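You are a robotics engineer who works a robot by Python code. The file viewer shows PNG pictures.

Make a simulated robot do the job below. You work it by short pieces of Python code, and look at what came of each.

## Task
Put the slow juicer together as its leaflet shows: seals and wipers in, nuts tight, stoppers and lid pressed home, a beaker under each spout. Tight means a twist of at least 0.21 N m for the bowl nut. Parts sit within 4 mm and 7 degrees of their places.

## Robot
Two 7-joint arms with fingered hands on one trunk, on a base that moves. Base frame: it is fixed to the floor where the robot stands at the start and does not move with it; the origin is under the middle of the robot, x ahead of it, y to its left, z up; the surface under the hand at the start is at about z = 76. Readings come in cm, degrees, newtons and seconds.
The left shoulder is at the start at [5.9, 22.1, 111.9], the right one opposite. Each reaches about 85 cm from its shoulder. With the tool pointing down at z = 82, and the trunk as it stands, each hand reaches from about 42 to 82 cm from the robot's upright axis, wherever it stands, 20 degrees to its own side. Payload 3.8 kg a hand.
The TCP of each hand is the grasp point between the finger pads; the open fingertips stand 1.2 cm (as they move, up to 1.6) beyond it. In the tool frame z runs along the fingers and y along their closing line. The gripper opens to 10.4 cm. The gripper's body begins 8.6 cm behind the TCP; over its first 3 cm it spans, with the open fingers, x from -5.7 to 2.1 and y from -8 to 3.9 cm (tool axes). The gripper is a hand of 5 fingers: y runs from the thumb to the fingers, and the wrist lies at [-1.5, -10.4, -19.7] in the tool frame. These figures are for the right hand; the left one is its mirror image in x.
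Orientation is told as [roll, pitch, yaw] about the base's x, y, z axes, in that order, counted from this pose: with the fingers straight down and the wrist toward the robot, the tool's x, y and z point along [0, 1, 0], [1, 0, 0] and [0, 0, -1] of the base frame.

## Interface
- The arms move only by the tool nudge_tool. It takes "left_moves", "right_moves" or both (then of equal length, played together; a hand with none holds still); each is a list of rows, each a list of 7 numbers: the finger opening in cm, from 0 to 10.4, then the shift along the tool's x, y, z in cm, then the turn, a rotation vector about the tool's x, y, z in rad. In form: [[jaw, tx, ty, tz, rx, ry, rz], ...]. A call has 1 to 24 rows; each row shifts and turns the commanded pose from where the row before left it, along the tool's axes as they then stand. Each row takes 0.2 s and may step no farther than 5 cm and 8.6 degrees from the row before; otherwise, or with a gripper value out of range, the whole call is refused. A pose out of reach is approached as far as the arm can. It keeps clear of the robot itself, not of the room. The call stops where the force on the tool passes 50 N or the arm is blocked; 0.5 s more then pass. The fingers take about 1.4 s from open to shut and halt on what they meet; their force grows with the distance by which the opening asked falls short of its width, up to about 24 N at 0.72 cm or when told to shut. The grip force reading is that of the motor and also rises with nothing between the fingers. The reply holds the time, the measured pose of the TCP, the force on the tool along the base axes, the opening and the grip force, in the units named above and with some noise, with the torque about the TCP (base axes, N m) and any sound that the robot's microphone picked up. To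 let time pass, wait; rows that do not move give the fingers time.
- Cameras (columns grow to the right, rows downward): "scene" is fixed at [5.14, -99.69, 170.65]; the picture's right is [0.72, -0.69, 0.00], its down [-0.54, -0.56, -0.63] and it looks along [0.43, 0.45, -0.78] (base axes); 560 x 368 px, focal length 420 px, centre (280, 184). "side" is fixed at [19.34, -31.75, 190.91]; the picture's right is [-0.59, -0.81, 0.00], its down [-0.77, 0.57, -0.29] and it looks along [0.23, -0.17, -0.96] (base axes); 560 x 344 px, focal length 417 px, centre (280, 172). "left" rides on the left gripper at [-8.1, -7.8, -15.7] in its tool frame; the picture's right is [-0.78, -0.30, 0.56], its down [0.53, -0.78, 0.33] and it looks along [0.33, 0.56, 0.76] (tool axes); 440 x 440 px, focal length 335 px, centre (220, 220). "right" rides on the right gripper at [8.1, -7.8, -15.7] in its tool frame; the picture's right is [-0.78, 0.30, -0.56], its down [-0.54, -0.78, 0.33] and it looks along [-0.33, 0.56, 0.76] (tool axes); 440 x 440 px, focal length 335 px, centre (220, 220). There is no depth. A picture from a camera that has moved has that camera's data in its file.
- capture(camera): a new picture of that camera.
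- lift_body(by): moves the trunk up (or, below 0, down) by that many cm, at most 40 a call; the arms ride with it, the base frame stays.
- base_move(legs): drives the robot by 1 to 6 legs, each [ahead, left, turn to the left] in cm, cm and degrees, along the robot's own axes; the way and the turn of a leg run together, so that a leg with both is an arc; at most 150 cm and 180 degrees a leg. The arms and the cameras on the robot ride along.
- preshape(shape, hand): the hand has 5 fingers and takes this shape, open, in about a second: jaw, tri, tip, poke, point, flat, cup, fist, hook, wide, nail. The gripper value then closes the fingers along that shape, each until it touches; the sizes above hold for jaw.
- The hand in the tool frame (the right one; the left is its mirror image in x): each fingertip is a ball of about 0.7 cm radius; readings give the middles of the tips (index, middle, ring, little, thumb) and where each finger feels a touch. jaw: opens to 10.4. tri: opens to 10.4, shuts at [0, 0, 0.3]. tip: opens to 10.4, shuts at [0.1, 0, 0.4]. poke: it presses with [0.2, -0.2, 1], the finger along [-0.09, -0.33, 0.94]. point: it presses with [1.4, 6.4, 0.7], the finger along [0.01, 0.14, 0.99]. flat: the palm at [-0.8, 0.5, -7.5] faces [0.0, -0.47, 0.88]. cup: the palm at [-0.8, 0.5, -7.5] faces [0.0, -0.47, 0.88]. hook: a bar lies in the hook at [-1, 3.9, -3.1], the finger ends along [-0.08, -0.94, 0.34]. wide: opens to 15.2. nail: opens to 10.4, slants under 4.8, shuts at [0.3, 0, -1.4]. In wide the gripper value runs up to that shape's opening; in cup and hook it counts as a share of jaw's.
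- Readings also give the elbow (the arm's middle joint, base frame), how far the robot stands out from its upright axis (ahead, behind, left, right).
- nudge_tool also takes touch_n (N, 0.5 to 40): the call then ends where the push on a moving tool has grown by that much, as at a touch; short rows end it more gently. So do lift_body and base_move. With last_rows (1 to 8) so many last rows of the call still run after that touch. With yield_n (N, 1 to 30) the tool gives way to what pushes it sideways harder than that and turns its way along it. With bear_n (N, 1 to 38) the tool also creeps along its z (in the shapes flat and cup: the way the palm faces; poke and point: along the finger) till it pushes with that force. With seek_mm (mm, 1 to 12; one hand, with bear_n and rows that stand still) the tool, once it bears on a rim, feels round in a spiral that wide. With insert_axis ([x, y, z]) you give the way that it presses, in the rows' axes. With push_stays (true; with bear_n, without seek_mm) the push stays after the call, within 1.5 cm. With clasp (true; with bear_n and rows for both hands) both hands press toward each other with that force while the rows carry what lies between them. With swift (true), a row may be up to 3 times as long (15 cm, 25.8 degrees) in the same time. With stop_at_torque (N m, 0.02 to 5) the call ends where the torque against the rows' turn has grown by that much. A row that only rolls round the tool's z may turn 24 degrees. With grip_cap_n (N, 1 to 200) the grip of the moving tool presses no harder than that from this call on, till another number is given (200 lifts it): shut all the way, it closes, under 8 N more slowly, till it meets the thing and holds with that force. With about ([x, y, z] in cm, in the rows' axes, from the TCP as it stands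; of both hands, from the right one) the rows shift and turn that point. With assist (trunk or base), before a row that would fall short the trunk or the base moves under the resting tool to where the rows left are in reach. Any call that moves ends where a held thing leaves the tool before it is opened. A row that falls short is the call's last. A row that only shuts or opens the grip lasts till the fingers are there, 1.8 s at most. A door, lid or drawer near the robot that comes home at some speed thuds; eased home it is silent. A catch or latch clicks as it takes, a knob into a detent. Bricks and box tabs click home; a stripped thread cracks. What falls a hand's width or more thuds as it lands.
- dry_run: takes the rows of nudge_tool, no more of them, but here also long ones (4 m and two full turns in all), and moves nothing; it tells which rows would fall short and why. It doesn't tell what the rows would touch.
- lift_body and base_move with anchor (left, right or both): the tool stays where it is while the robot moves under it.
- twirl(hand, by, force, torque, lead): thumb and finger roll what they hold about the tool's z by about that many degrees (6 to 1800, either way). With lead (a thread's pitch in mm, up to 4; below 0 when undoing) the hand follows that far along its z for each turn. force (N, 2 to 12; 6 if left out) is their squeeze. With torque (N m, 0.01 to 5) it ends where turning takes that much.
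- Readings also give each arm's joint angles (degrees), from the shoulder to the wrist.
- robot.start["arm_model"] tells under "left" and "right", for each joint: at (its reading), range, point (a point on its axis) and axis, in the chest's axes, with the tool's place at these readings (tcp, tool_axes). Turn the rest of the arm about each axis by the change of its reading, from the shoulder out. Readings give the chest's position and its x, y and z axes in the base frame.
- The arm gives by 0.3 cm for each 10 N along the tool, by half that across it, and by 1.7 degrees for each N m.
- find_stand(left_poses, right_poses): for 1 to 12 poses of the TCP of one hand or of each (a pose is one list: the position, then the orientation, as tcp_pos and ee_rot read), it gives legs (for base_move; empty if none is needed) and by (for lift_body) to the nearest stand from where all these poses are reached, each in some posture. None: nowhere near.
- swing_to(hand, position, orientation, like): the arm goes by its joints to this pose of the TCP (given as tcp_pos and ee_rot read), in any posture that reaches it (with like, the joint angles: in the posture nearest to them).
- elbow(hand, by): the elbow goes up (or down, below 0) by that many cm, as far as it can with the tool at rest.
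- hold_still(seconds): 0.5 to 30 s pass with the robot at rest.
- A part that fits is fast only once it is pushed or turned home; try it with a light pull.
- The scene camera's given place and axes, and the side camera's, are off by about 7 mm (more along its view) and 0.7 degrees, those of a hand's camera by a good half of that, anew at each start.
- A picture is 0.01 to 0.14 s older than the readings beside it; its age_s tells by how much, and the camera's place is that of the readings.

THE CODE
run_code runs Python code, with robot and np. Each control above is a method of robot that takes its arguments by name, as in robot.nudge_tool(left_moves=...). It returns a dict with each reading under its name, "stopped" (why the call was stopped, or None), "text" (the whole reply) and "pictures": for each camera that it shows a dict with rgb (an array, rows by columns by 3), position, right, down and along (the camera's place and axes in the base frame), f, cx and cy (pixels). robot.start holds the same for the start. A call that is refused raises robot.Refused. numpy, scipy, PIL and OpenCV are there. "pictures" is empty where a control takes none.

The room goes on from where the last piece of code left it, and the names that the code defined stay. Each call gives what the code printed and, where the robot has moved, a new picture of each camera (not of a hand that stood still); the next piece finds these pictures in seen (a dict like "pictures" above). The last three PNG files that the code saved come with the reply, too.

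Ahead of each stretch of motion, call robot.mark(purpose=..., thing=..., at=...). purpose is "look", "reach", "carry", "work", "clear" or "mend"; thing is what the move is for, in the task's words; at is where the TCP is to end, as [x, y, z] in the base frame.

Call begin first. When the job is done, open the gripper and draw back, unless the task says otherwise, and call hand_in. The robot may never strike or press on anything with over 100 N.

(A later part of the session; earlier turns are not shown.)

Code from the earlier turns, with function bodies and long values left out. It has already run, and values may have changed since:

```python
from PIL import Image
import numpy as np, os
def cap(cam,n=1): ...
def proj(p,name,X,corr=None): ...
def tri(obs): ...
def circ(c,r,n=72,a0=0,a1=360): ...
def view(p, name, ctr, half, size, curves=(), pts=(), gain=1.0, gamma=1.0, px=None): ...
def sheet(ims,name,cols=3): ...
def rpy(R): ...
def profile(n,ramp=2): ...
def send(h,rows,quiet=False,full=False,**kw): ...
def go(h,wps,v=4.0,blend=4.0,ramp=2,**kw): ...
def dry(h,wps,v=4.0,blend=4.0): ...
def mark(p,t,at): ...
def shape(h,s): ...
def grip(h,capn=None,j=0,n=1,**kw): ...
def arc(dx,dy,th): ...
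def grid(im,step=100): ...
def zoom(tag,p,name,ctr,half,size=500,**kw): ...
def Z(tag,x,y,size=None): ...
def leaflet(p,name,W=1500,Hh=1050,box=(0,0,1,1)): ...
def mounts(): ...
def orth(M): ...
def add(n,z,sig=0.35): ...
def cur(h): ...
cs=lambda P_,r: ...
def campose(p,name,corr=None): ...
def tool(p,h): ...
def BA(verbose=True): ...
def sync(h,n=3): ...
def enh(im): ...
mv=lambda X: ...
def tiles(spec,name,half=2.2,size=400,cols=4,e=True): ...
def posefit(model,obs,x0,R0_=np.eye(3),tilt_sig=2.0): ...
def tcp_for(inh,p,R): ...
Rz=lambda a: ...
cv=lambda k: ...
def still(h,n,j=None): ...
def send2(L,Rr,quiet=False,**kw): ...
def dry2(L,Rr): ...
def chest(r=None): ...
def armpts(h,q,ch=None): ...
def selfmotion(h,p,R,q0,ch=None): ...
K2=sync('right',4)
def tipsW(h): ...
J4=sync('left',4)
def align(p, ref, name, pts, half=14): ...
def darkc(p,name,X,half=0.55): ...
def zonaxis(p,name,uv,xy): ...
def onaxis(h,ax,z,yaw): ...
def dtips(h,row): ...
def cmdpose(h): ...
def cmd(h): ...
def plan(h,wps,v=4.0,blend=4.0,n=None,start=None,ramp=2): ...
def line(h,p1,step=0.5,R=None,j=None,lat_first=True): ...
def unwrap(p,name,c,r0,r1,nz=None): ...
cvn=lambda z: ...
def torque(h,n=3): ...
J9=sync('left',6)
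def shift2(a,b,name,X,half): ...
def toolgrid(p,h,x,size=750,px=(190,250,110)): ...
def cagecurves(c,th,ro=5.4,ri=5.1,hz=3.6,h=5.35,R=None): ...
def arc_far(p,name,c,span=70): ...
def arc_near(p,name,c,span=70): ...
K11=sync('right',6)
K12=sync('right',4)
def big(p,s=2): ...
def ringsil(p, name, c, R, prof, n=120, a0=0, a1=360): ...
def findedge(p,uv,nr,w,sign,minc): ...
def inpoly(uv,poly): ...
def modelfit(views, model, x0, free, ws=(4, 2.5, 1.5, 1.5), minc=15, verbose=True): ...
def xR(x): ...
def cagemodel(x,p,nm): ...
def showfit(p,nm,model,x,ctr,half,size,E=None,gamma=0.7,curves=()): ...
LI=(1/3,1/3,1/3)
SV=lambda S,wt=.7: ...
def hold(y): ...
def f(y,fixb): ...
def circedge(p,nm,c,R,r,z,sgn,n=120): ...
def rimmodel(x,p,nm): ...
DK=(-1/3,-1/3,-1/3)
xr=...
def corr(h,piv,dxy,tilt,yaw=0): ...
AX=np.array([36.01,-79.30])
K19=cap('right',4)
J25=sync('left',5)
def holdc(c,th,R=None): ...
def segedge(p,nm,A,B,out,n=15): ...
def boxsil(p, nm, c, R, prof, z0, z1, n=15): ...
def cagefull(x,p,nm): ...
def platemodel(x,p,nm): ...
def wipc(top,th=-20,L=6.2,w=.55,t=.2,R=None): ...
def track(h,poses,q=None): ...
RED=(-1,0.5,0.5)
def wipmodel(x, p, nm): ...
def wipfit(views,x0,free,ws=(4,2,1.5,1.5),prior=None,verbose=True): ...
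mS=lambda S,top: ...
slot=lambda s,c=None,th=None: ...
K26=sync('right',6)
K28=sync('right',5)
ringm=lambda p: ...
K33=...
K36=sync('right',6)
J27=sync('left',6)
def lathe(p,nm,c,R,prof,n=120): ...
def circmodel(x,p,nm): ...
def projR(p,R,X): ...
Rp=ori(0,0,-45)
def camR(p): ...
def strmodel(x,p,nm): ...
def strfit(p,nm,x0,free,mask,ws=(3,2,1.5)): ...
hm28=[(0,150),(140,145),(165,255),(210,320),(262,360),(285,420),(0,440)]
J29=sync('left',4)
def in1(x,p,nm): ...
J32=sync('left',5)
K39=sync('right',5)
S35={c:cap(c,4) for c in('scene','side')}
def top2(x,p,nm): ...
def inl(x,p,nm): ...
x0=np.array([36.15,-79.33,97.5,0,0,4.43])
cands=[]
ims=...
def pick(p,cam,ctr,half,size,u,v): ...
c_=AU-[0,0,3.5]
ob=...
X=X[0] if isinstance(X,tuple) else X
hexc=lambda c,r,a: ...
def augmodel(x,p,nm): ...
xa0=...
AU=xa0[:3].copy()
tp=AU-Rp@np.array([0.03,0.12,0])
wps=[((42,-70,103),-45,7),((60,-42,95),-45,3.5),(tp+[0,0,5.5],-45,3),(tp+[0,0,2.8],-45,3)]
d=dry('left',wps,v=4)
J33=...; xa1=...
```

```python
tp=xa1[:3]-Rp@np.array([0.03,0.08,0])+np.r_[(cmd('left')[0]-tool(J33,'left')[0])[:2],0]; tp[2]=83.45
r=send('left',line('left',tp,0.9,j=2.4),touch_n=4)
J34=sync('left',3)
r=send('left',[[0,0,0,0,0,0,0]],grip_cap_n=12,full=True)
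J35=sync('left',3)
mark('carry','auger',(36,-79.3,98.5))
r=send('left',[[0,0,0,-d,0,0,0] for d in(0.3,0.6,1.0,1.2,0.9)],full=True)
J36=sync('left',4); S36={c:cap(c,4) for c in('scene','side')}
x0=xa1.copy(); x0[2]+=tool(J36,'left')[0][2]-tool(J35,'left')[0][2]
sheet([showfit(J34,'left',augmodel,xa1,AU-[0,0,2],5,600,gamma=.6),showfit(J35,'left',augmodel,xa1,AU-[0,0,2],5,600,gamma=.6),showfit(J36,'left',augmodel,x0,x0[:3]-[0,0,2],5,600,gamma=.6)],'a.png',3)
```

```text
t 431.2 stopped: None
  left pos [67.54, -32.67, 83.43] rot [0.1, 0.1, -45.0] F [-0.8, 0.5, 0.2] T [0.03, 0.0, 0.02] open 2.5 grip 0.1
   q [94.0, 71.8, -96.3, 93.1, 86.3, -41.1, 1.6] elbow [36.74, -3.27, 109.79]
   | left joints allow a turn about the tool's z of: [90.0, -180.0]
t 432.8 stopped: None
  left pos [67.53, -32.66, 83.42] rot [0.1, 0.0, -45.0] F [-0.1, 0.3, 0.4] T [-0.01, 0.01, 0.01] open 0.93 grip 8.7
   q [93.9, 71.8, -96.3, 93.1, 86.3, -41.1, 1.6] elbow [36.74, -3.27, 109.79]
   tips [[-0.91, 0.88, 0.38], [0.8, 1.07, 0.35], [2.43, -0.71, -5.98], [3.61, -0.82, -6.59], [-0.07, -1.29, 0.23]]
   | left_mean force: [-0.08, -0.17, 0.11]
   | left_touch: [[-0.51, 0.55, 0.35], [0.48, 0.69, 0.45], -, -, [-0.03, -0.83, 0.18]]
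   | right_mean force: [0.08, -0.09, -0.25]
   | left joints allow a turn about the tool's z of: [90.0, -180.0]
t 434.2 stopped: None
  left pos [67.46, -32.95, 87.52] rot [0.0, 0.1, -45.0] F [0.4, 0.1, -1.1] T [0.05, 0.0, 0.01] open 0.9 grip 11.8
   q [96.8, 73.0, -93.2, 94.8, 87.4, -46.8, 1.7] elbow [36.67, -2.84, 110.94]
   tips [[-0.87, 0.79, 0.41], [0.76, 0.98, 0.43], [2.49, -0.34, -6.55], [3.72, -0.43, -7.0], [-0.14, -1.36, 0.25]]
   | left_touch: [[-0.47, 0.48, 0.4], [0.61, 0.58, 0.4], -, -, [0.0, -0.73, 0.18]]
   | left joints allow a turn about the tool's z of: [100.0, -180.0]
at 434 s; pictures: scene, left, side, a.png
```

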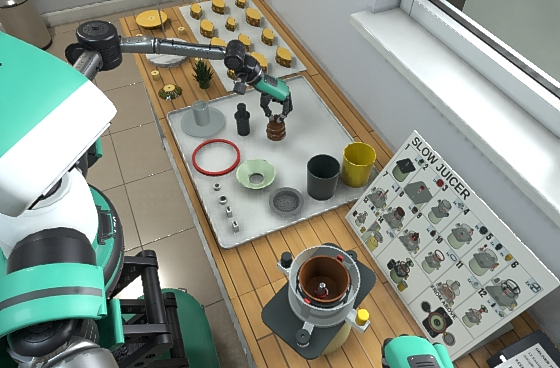

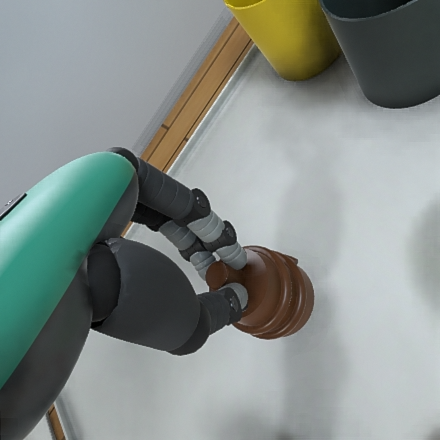

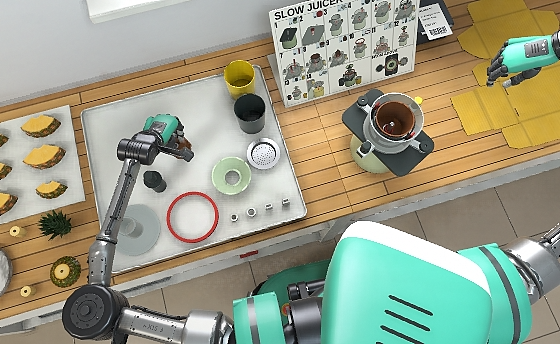

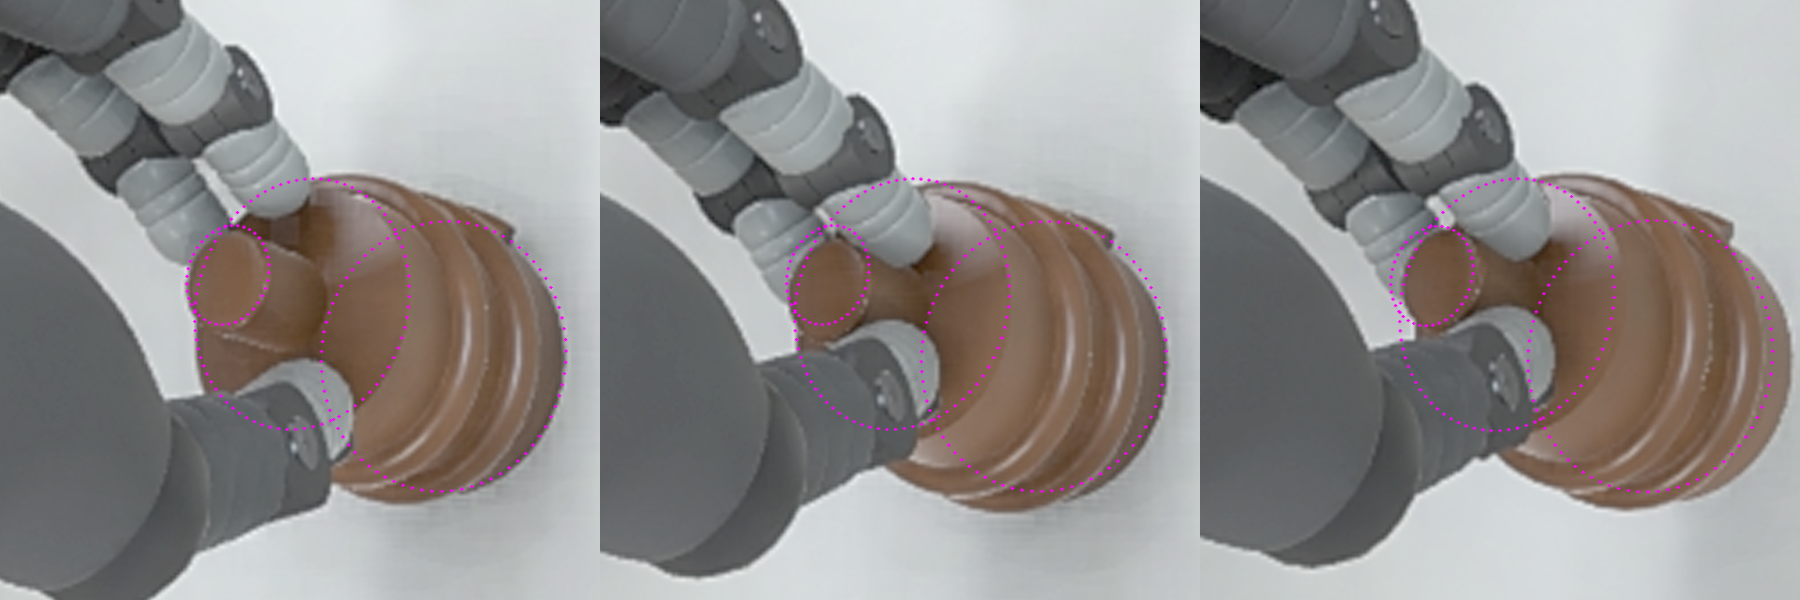

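```python
def augmodel2(x,p,nm):
    R=xR(x); t,_=campose(p,nm); tl=R.T@(t-x[:3]); az=np.degrees(np.arctan2(tl[1],tl[0]))
    def arc_(r,z,a0,a1,n):
        a=np.radians(augmodel2.az.setdefault(id(p),az)+np.linspace(a0,a1,n)); f=lambda r_,a_:proj(p,nm,x[:3]+np.stack([r_*np.cos(a_),r_*np.sin(a_),np.full_like(a_,z)],1)@R.T)
        uv=f(r,a); tg=f(r,a+.01)-uv; nr=np.stack([tg[:,1],-tg[:,0]],1); nr/=np.linalg.norm(nr,axis=1)[:,None]; nr*=np.sign((nr*(f(r+.05,a)-uv)).sum(1))[:,None]; return uv,nr
    A=[arc_(x[5],0,-180,175,40),arc_(x[6],x[7],-180,175,50),arc_(x[8],x[9],-60,60,50)]
    return np.concatenate([a[0] for a in A]),np.concatenate([a[1] for a in A])
augmodel2.az={}
fm=[(0,150),(140,145),(240,215),(250,262),(238,270),(218,258),(206,268),(205,285),(228,285),(250,285),(250,315),(190,360),(0,440)]
xaR=modelfit([(J34,'left',dict(minc=6,mask=[[(0,150),(140,145),(245,235),(232,255),(205,265),(200,300),(225,297),(250,300),(250,330),(190,360),(0,440)]]))],augmodel2,xa1,[0,1,5,6,7,8],ws=(2,1.5,1.2))
x0=xaR.copy(); x0[2]+=tool(J36,'left')[0][2]-tool(J35,'left')[0][2]; z0=x0[2]
xa2=modelfit([(J36,'left',dict(minc=6,mask=[fm])),(S36['scene'],'scene',dict(minc=8,ws=.4,wt=.5))],augmodel2,x0,[0,1,3,4],ws=(6,4,2,1.5))
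sheet([showfit(J34,'left',augmodel2,xaR,AU-[0,0,2],5,600,gamma=.6),showfit(J36,'left',augmodel2,xa2,x0[:3]-[0,0,2],5,600,gamma=.6),showfit(S36['scene'],'scene',augmodel2,xa2,x0[:3]-[0,0,3],6,600,gamma=.6)],'a.png',3)
pt,Rt=tool(J36,'left'); inhA=(Rt.T@(xa2[:3]-pt),Rt.T@xR(xa2)); print(inhA[0],Rt.T@(xa2[:3]+xR(xa2)@[0,0,-7.41]-pt))
pA,RA=tcp_for(inhA,(*AX,106.8),Rz(25.2)); print(pA,rpy(RA))
wps=[((66,-35,95),-43,0),((56,-52,104),-34,0),((42,-72,108.5),RA,0),(pA+[0,0,1.5],RA,0),(pA,RA,0)]
d=dry('left',wps,v=3.3)
```

```text
[ 67.72 -32.8   83.83   0.     0.     0.78   2.16  -1.87   2.66  -7.41] n 103 med 0.17
[ 67.55 -32.9   87.93   0.36   2.03   0.78   2.16  -1.87   2.66  -7.41] n 205 med 0.12
[ 0.09  0.01 -0.44] [-0.06 -0.21  6.97]
[ 35.99 -79.38 106.36] [  1.13  -1.65 -19.78]
23 rows: every row is in reach
at 434 s; pictures: scene, side, a.png
```

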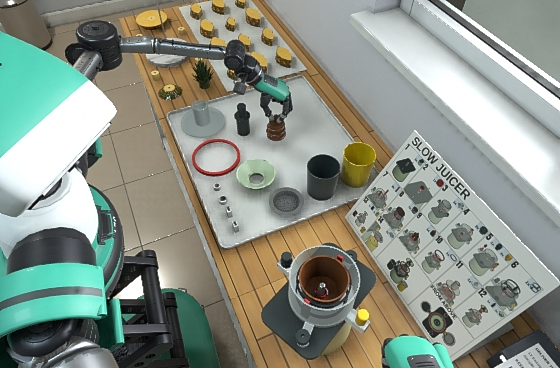

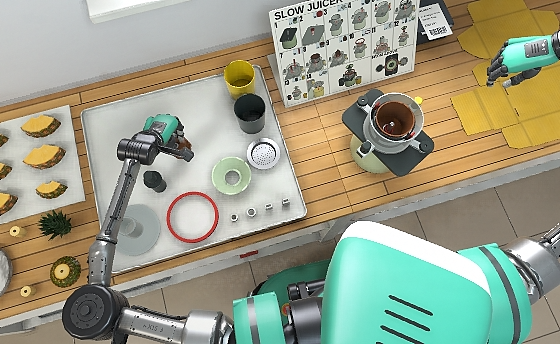

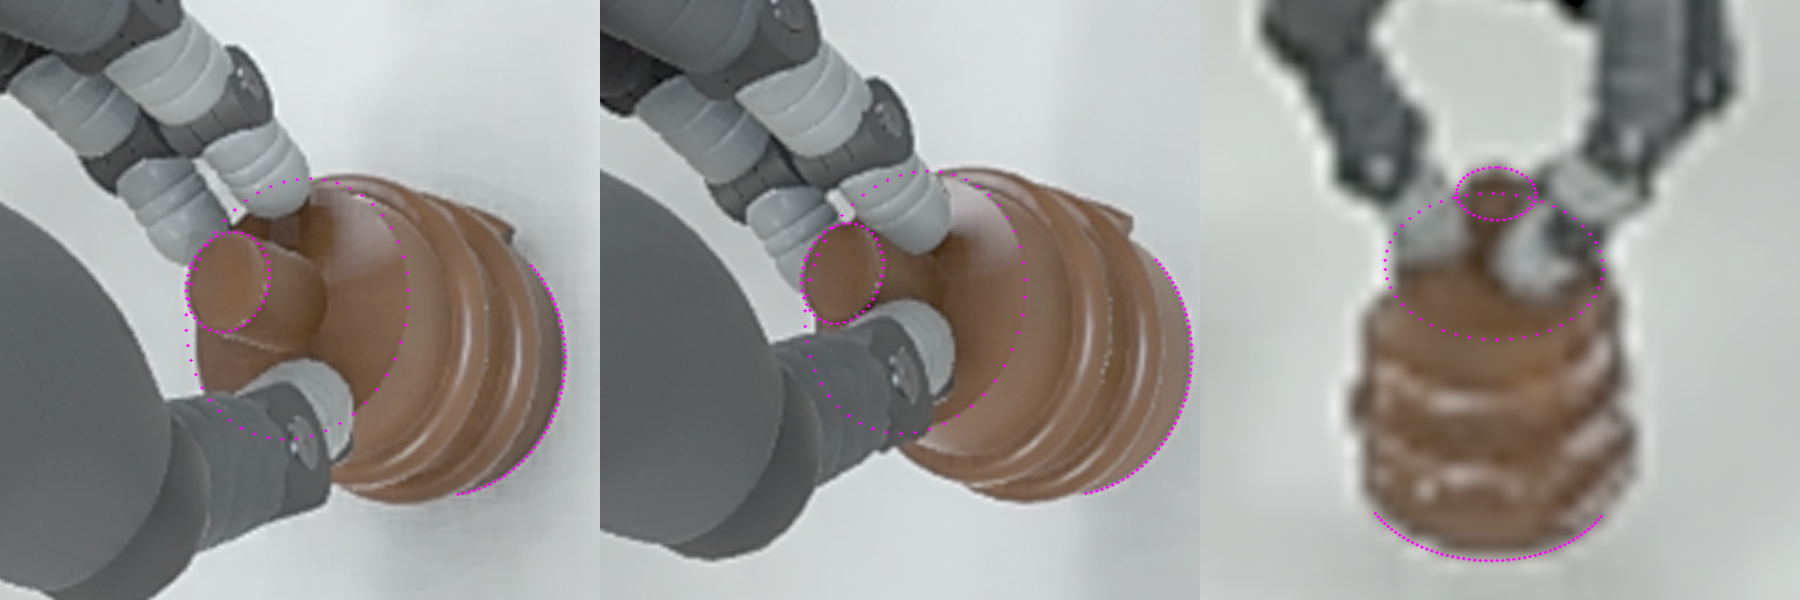

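```python
r=go('left',wps,v=3.3,blend=2.5,full=True)
J37=sync('left',5); K40=sync('right',5); S37={c:cap(c,4) for c in('scene','side')}
pt,Rt=tool(J37,'left'); x0=xa2.copy(); x0[:3]=pt+Rt@inhA[0]; x0[3:5]=0
xaJ=modelfit([(J37,'left',dict(minc=6,mask=[fm]))],augmodel2,x0,[0,1,3,4],ws=(4,2,1.5))
xaK=modelfit([(K40,'right',dict(minc=6))],augmodel2,xaJ,[0,1],ws=(3,2,1.5))
xa3=modelfit([(J37,'left',dict(minc=6,mask=[fm])),(K40,'right',dict(minc=6))],augmodel2,xaJ,[0,1,2,3,4],ws=(3,2,1.5))
for x_ in(xaJ,xaK,xa3): print('foot',x_[:3]+xR(x_)@[0,0,-7.41])
xrJ=modelfit([(J37,'left',dict(sign=DK,minc=8,mask=[fm]))],rimmodel,xr,[0,1],ws=(3,2,1.5))
xrK=modelfit([(K40,'right',dict(sign=DK,minc=8))],rimmodel,xr,[0,1],ws=(3,2,1.5))
sheet([showfit(J37,'left',augmodel2,xa3,(*AX,101),8,800,curves=[circ((*xrJ[:2],98.37),6.6),hexc((*xrJ[:2],94.4),.5,35)]),showfit(K40,'right',augmodel2,xa3,(*AX,100),8,800,curves=[circ((*xrK[:2],98.37),6.6),hexc((*xrK[:2],94.4),.5,35)])],'a.png',2)
```

```text
t 439.5 stopped: None
  left pos [35.98, -79.28, 106.19] rot [1.1, -1.8, -19.8] F [0.0, 0.3, -1.1] T [0.0, 0.0, 0.04] open 0.89 grip 12.2
   q [122.4, -14.5, -88.0, 69.2, 72.7, -93.7, 86.3] elbow [33.73, -42.57, 122.26]
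   tips [[-0.91, 0.82, 0.34], [0.76, 0.98, 0.43], [2.49, -0.34, -6.55], [3.72, -0.43, -7.0], [-0.14, -1.36, 0.25]]
   | left_touch: [[-0.67, 0.55, 0.24], [0.67, 0.62, 0.41], -, -, [-0.05, -0.67, 0.16]]
   | left joints allow a turn about the tool's z of: [120.0, -20.0]
[ 36.05 -79.24 106.64  -0.24   0.3    0.78   2.16  -1.87   2.66  -7.41] n 88 med 0.19
[ 35.96 -79.31 106.64  -0.24   0.3    0.78   2.16  -1.87   2.66  -7.41] n 110 med 0.2
[ 36.08 -79.2  106.53  -0.46   0.33   0.78   2.16  -1.87   2.66  -7.41] n 204 med 0.29
foot [ 36.01 -79.27  99.23]
foot [ 35.92 -79.34  99.23]
foot [ 36.04 -79.26  99.12]
[ 36.13 -79.36  98.37   0.     0.     6.61   6.28] n 182 med 0.23
[ 36.09 -79.32  98.37   0.     0.     6.61   6.28] n 201 med 0.13
at 440 s; pictures: scene, left, side, a.png
```

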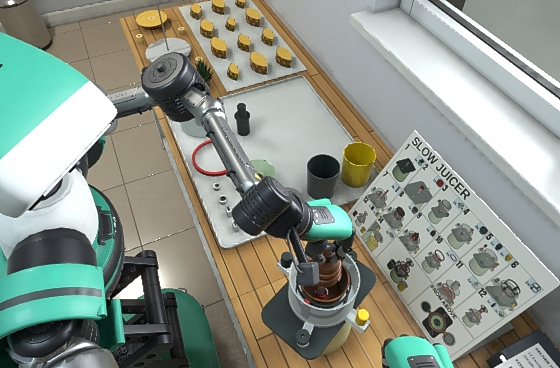

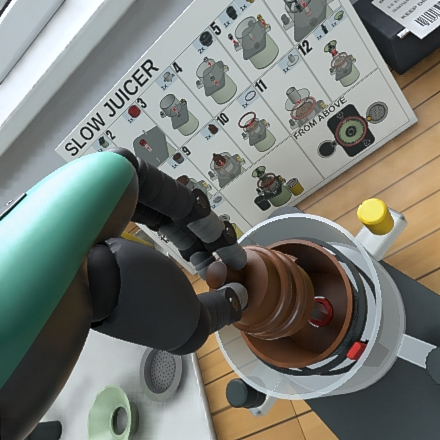

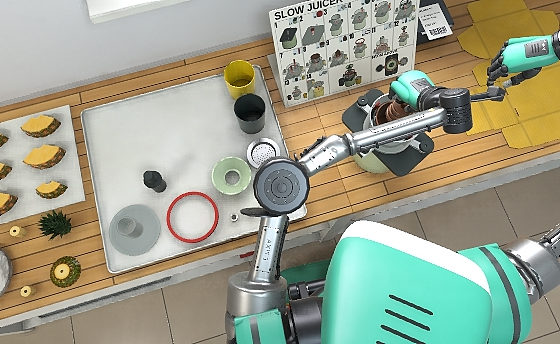

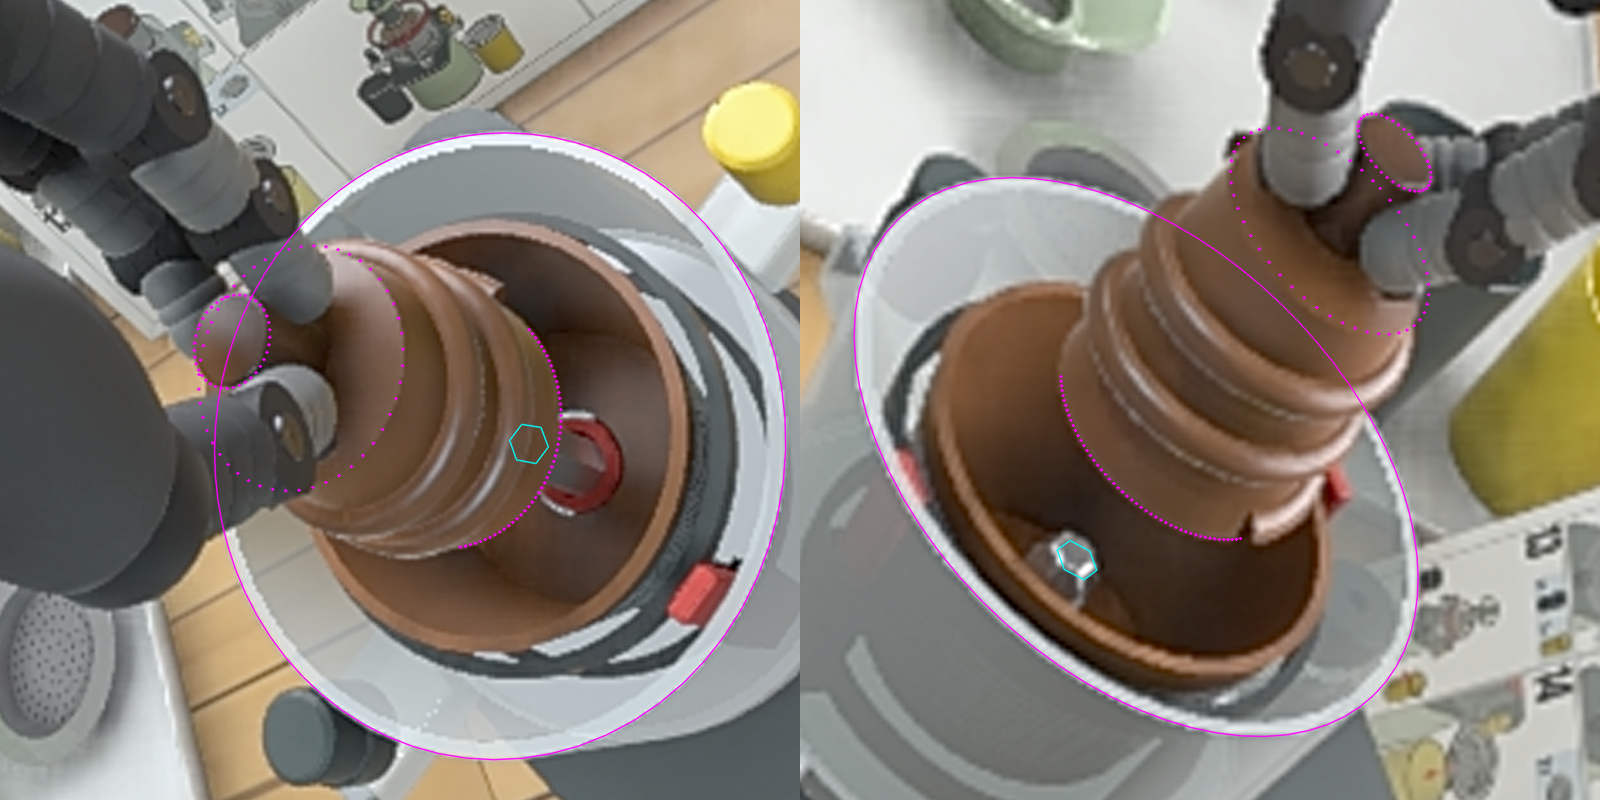

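```python
p1,R1=corr('left',xa3[:3]+xR(xa3)@[0,0,-7.41],(0.13,-0.06),(-0.3,0.3)); p1[2]=97.7
r=send('left',line('left',p1,0.45,R=R1),touch_n=3,full=True)
J38=sync('left',5); K41=sync('right',5)
pt,Rt=tool(J38,'left'); x0=xa2.copy(); x0[:3]=pt+Rt@inhA[0]; x0[3:5]=0
xa4=modelfit([(J38,'left',dict(minc=6,mask=[fm])),(K41,'right',dict(minc=6))],augmodel2,x0,[0,1,2,3,4],ws=(3,2,1.5))
sheet([showfit(J38,'left',augmodel2,x0,(*AX,97),7,800,gamma=.6),showfit(K41,'right',augmodel2,x0,(*AX,97),7,800,gamma=.6)],'a.png',2)
```

```text
t 443.8 stopped: stopped in row 19 (left hand): the force on the tool changed by as much as was asked; the commanded pose now lies on the row's line, as far along as the tool got
  left pos [36.07, -79.55, 98.95] rot [1.5, -1.8, -19.8] F [0.0, -0.3, -1.2] T [0.01, 0.03, -0.03] open 0.89 grip 11.7
   q [114.0, -14.3, -91.6, 73.0, 65.5, -91.6, 90.8] elbow [35.38, -43.03, 118.16]
   tips [[-0.91, 0.82, 0.34], [0.76, 0.98, 0.43], [2.49, -0.34, -6.55], [3.72, -0.43, -7.0], [0.04, -1.31, 0.22]]
   | left_touch: [[-0.46, 0.56, 0.36], [0.61, 0.73, 0.37], -, -, [-0.02, -0.62, 0.36]]
   | left joints allow a turn about the tool's z of: [130.0, -20.0]
   | stopped in row 19 (left hand): the force on the tool changed by as much as was asked; the commanded pose now lies on the row's line, as far along as the tool got
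[ 36.34 -79.45  99.15  -0.4    0.6    0.78   2.16  -1.87   2.66  -7.41] n 135 med 0.53
at 444 s; pictures: scene, left, side, a.png
```

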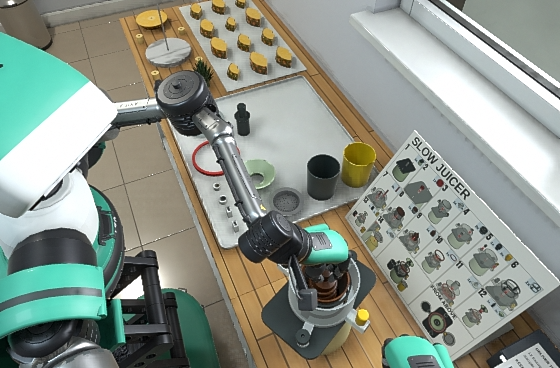

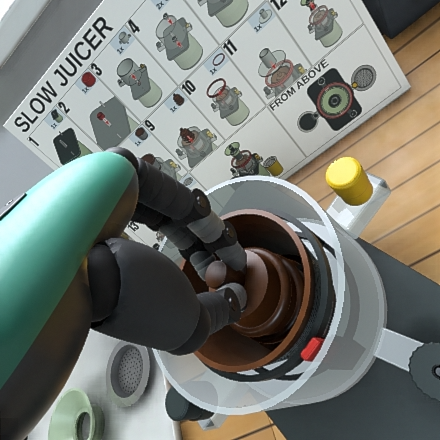

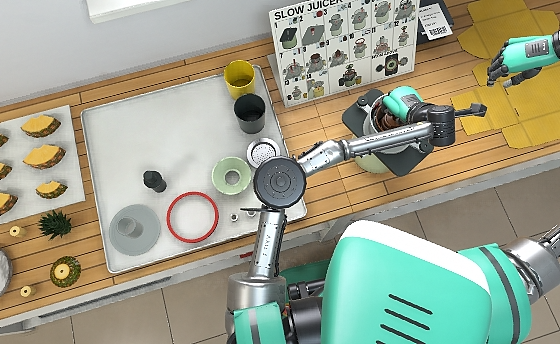

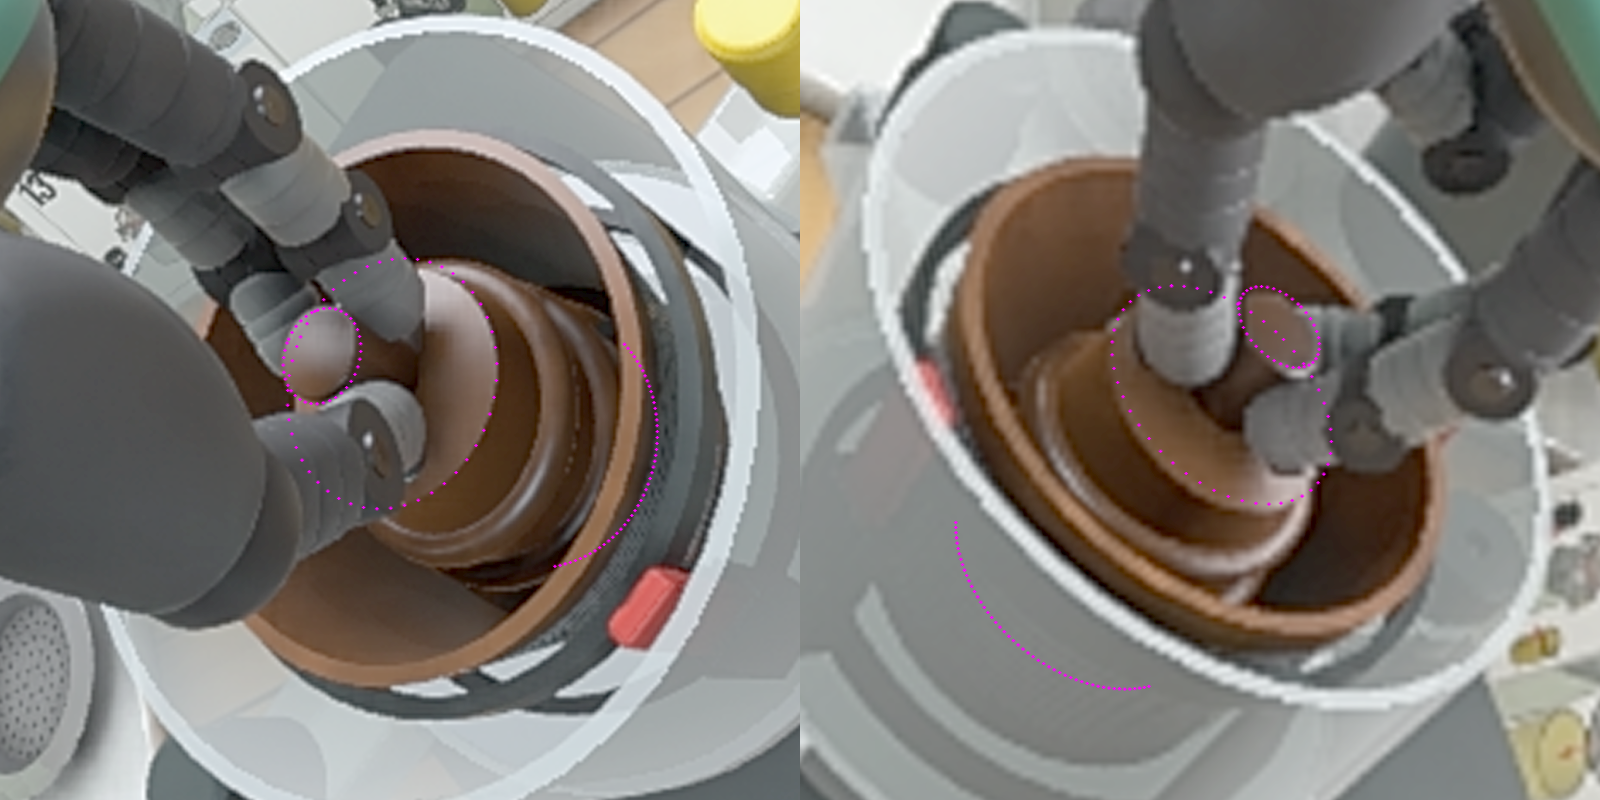

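```python
p1=cmd('left')[0]; print(p1); p1[2]=98.3
r=send('left',line('left',p1,0.22),full=True)
mark('clear','auger',(36,-79.5,102))
r=send('left',[[2.4,0,0,0,0,0,0],[2.8,0,0,-0.5,0,0,0],[3,0,0,-1.5,0,0,0],[3,0,0,-1.5,0,0,0]],full=True)
J39=sync('left',5); K42=sync('right',5); S38={c:cap(c,4) for c in('scene','side')}
def augtop(x,p,nm):
    R=xR(x); a=circedge(p,nm,x[:3],R,x[5],0,1,40); b=circedge(p,nm,x[:3],R,x[6],x[7],1,60); return np.concatenate([a[0],b[0]]),np.concatenate([a[1],b[1]])
x0=xa3.copy(); x0[:3]=(36.1,-79.33,98.65); x0[3:5]=0
xa5=modelfit([(J39,'left',dict(minc=6)),(K42,'right',dict(minc=6))],augtop,x0,[0,1,2],ws=(4,2,1.5))
sheet([showfit(J39,'left',augtop,xa5,(*AX,97),7,800,gamma=.6),showfit(K42,'right',augtop,xa5,(*AX,97),7,800,gamma=.6)],'a.png',2)
# height of the seal's top, from earlier pictures
xs_=modelfit([(p,c,dict(minc=8,sign=RED)) for p,c in((J25,'left'),(K28,'right'),(K26,'right'),(K33,'right'),(K36,'right'),(K19,'right'))],lambda x,p,nm:circedge(p,nm,x[:3],np.eye(3),x[3],0,1,60),[36.08,-79.35,91.2,1.2],[0,1,2,3],ws=(3,2,1.5))
sheet([view(p,c,(*AX,91),2.5,450,[circ(xs_[:3],xs_[3])]) for p,c in((J25,'left'),(K28,'right'),(K33,'right'),(J32,'left'))],'b.png',4)
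```

```text
[ 36.16 -79.47  98.97]
t 445.0 stopped: None
  left pos [36.09, -79.53, 98.33] rot [1.5, -1.9, -19.9] F [-0.8, 1.6, 1.2] T [0.03, 0.0, 0.0] open 0.79 grip 11.6
   q [113.5, -14.4, -92.0, 73.1, 65.1, -91.2, 91.1] elbow [35.29, -43.3, 117.77]
   tips [[-0.8, 0.73, 0.46], [0.84, 0.97, 0.41], [2.49, -0.34, -6.55], [3.72, -0.43, -7.0], [0.04, -1.31, 0.22]]
   | left_touch: [[-0.49, 0.54, 0.37], [0.66, 0.81, 0.29], -, -, [0.05, -0.7, 0.32]]
   | left joints allow a turn about the tool's z of: [130.0, -20.0]
t 447.0 stopped: None
  left pos [36.06, -79.61, 101.79] rot [1.5, -1.9, -19.8] F [0.4, 0.1, 0.3] T [-0.01, -0.02, -0.02] open 3.08 grip 0.1
   q [115.9, -14.7, -88.7, 71.3, 66.4, -93.6, 88.4] elbow [34.77, -43.32, 119.02]
   tips [[-0.98, 2.19, 0.43], [0.93, 2.24, 0.38], [2.49, -0.64, -5.56], [3.57, -0.77, -6.13], [0.0, -2.31, 0.38]]
   | left joints allow a turn about the tool's z of: [130.0, -20.0]
[ 36.03 -79.22  98.55   0.     0.     0.78   2.16  -1.87   2.66  -7.41] n 167 med 0.57
[ 36.08 -79.3   91.05   1.24] n 229 med 0.25
at 447 s; pictures: scene, left, side, a.png, b.png
```

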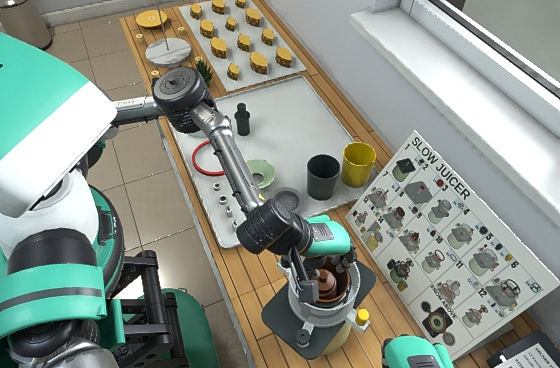

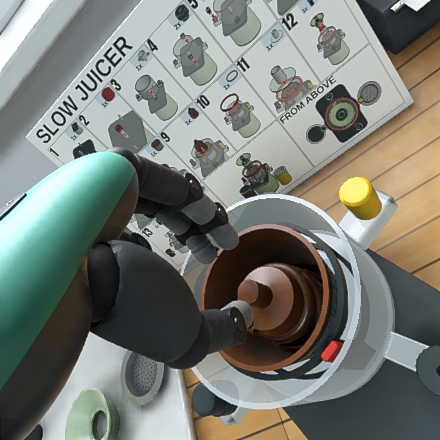

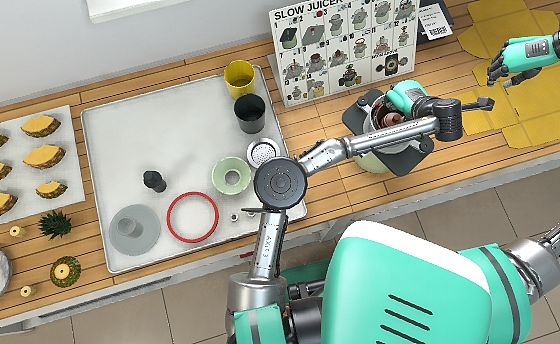

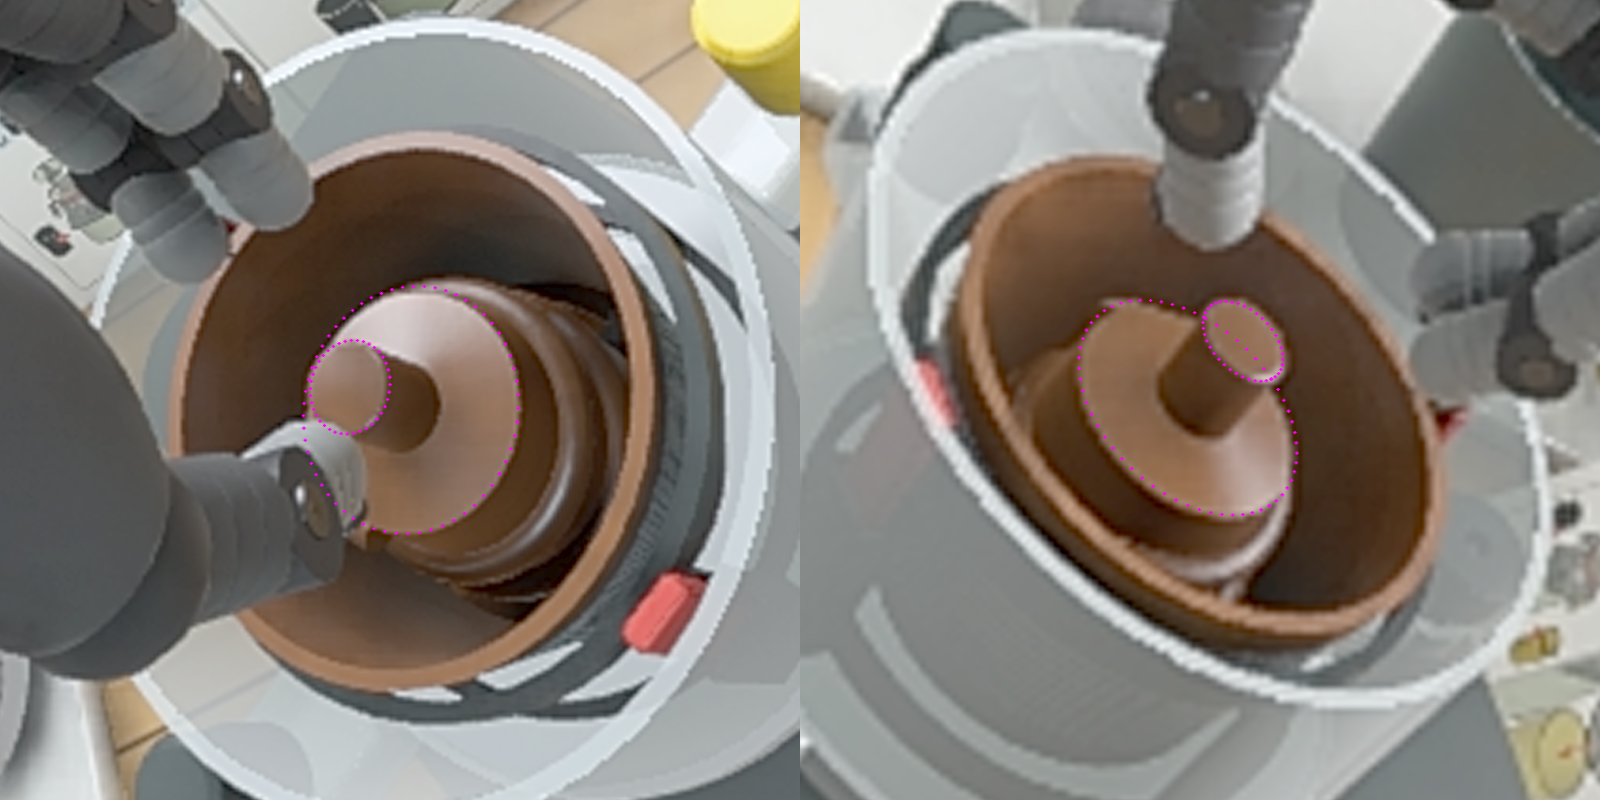

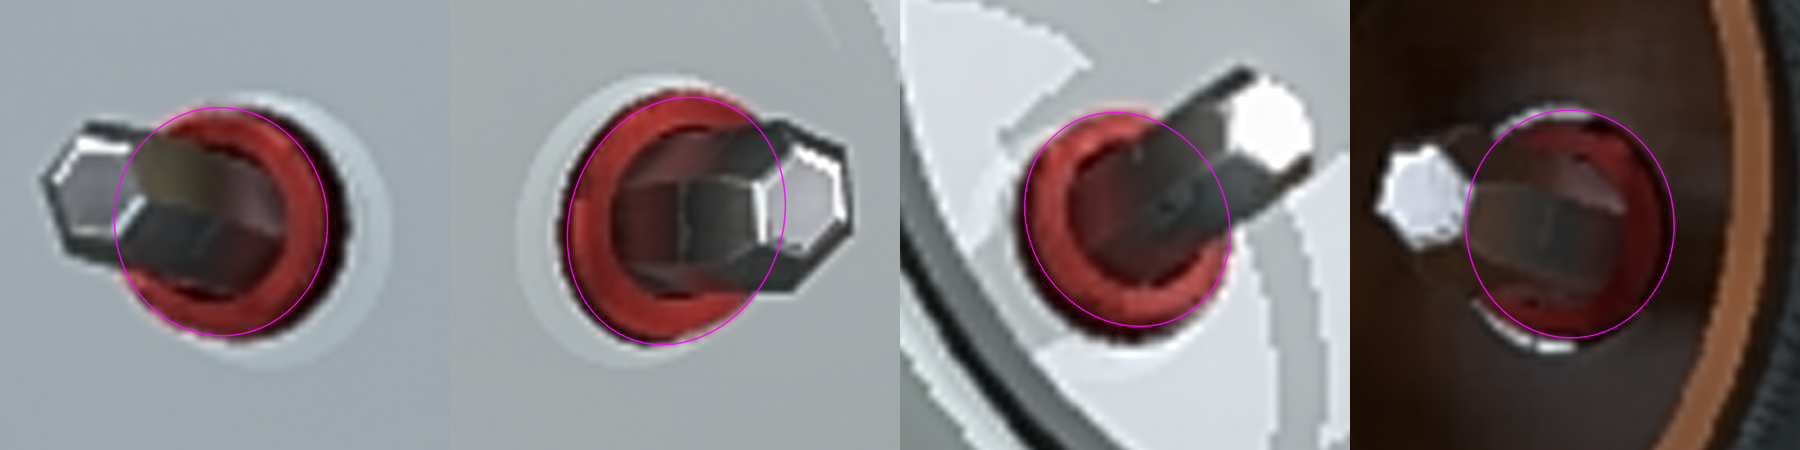

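```python
def findviews(X,margin=20):
    cands=[]
    for nm_,v in list(globals().items()):
        if isinstance(v,dict) and 'rgb' in v and nm_[0] in 'JK' and nm_[1:].isdigit():
            cam='left' if nm_[0]=='J' else 'right'
            uv=proj(v,cam,X); t,R=campose(v,cam); dd=(X-t)@R[:,2]
            if dd>0 and uv.min()>margin and uv.max()<440-margin: cands.append((round(float(dd),1),nm_,cam))
    cands.sort(); return cands
RG=np.array([50.9,-24.95,77.5]); LD=np.array([56.8,-10,78.0])
print(findviews(RG,-30)); print(findviews(LD,-30))
cr=lathe(0,0,RG,np.eye(3),[(7.25,0),(6.28,0)])
sheet([view(K11,'right',RG,9,900,gamma=.7),view(K12,'right',RG,9,900,gamma=.7)],'a.png',2)
Image.fromarray(leaflet(J39,'left',1600,1000,(.3,.38,1,1))).save('b.png')
sheet([view(S38[c],c,X,10,600,gamma=.9) for X in(RG,LD) for c in('scene','side')],'c.png',2)
```

```text
[(23.3, 'K12', 'right'), (27.7, 'K11', 'right'), (30.4, 'J10', 'left'), (32.1, 'K2', 'right'), (32.1, 'K3', 'right'), (34.9, 'J9', 'left'), (39.2, 'K1', 'right'), (57.2, 'J13', 'left'), (58.6, 'J14', 'left'), (58.7, 'J12', 'left'), (60.6, 'J11', 'left')]
[(16.7, 'J1', 'left'), (27.8, 'K11', 'right'), (40.3, 'J10', 'left'), (44.8, 'J9', 'left'), (46.2, 'K1', 'right'), (66.8, 'J13', 'left'), (67.1, 'J14', 'left'), (67.5, 'J12', 'left'), (69.4, 'J11', 'left')]
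at 447 s; pictures: a.png, b.png, c.png
```

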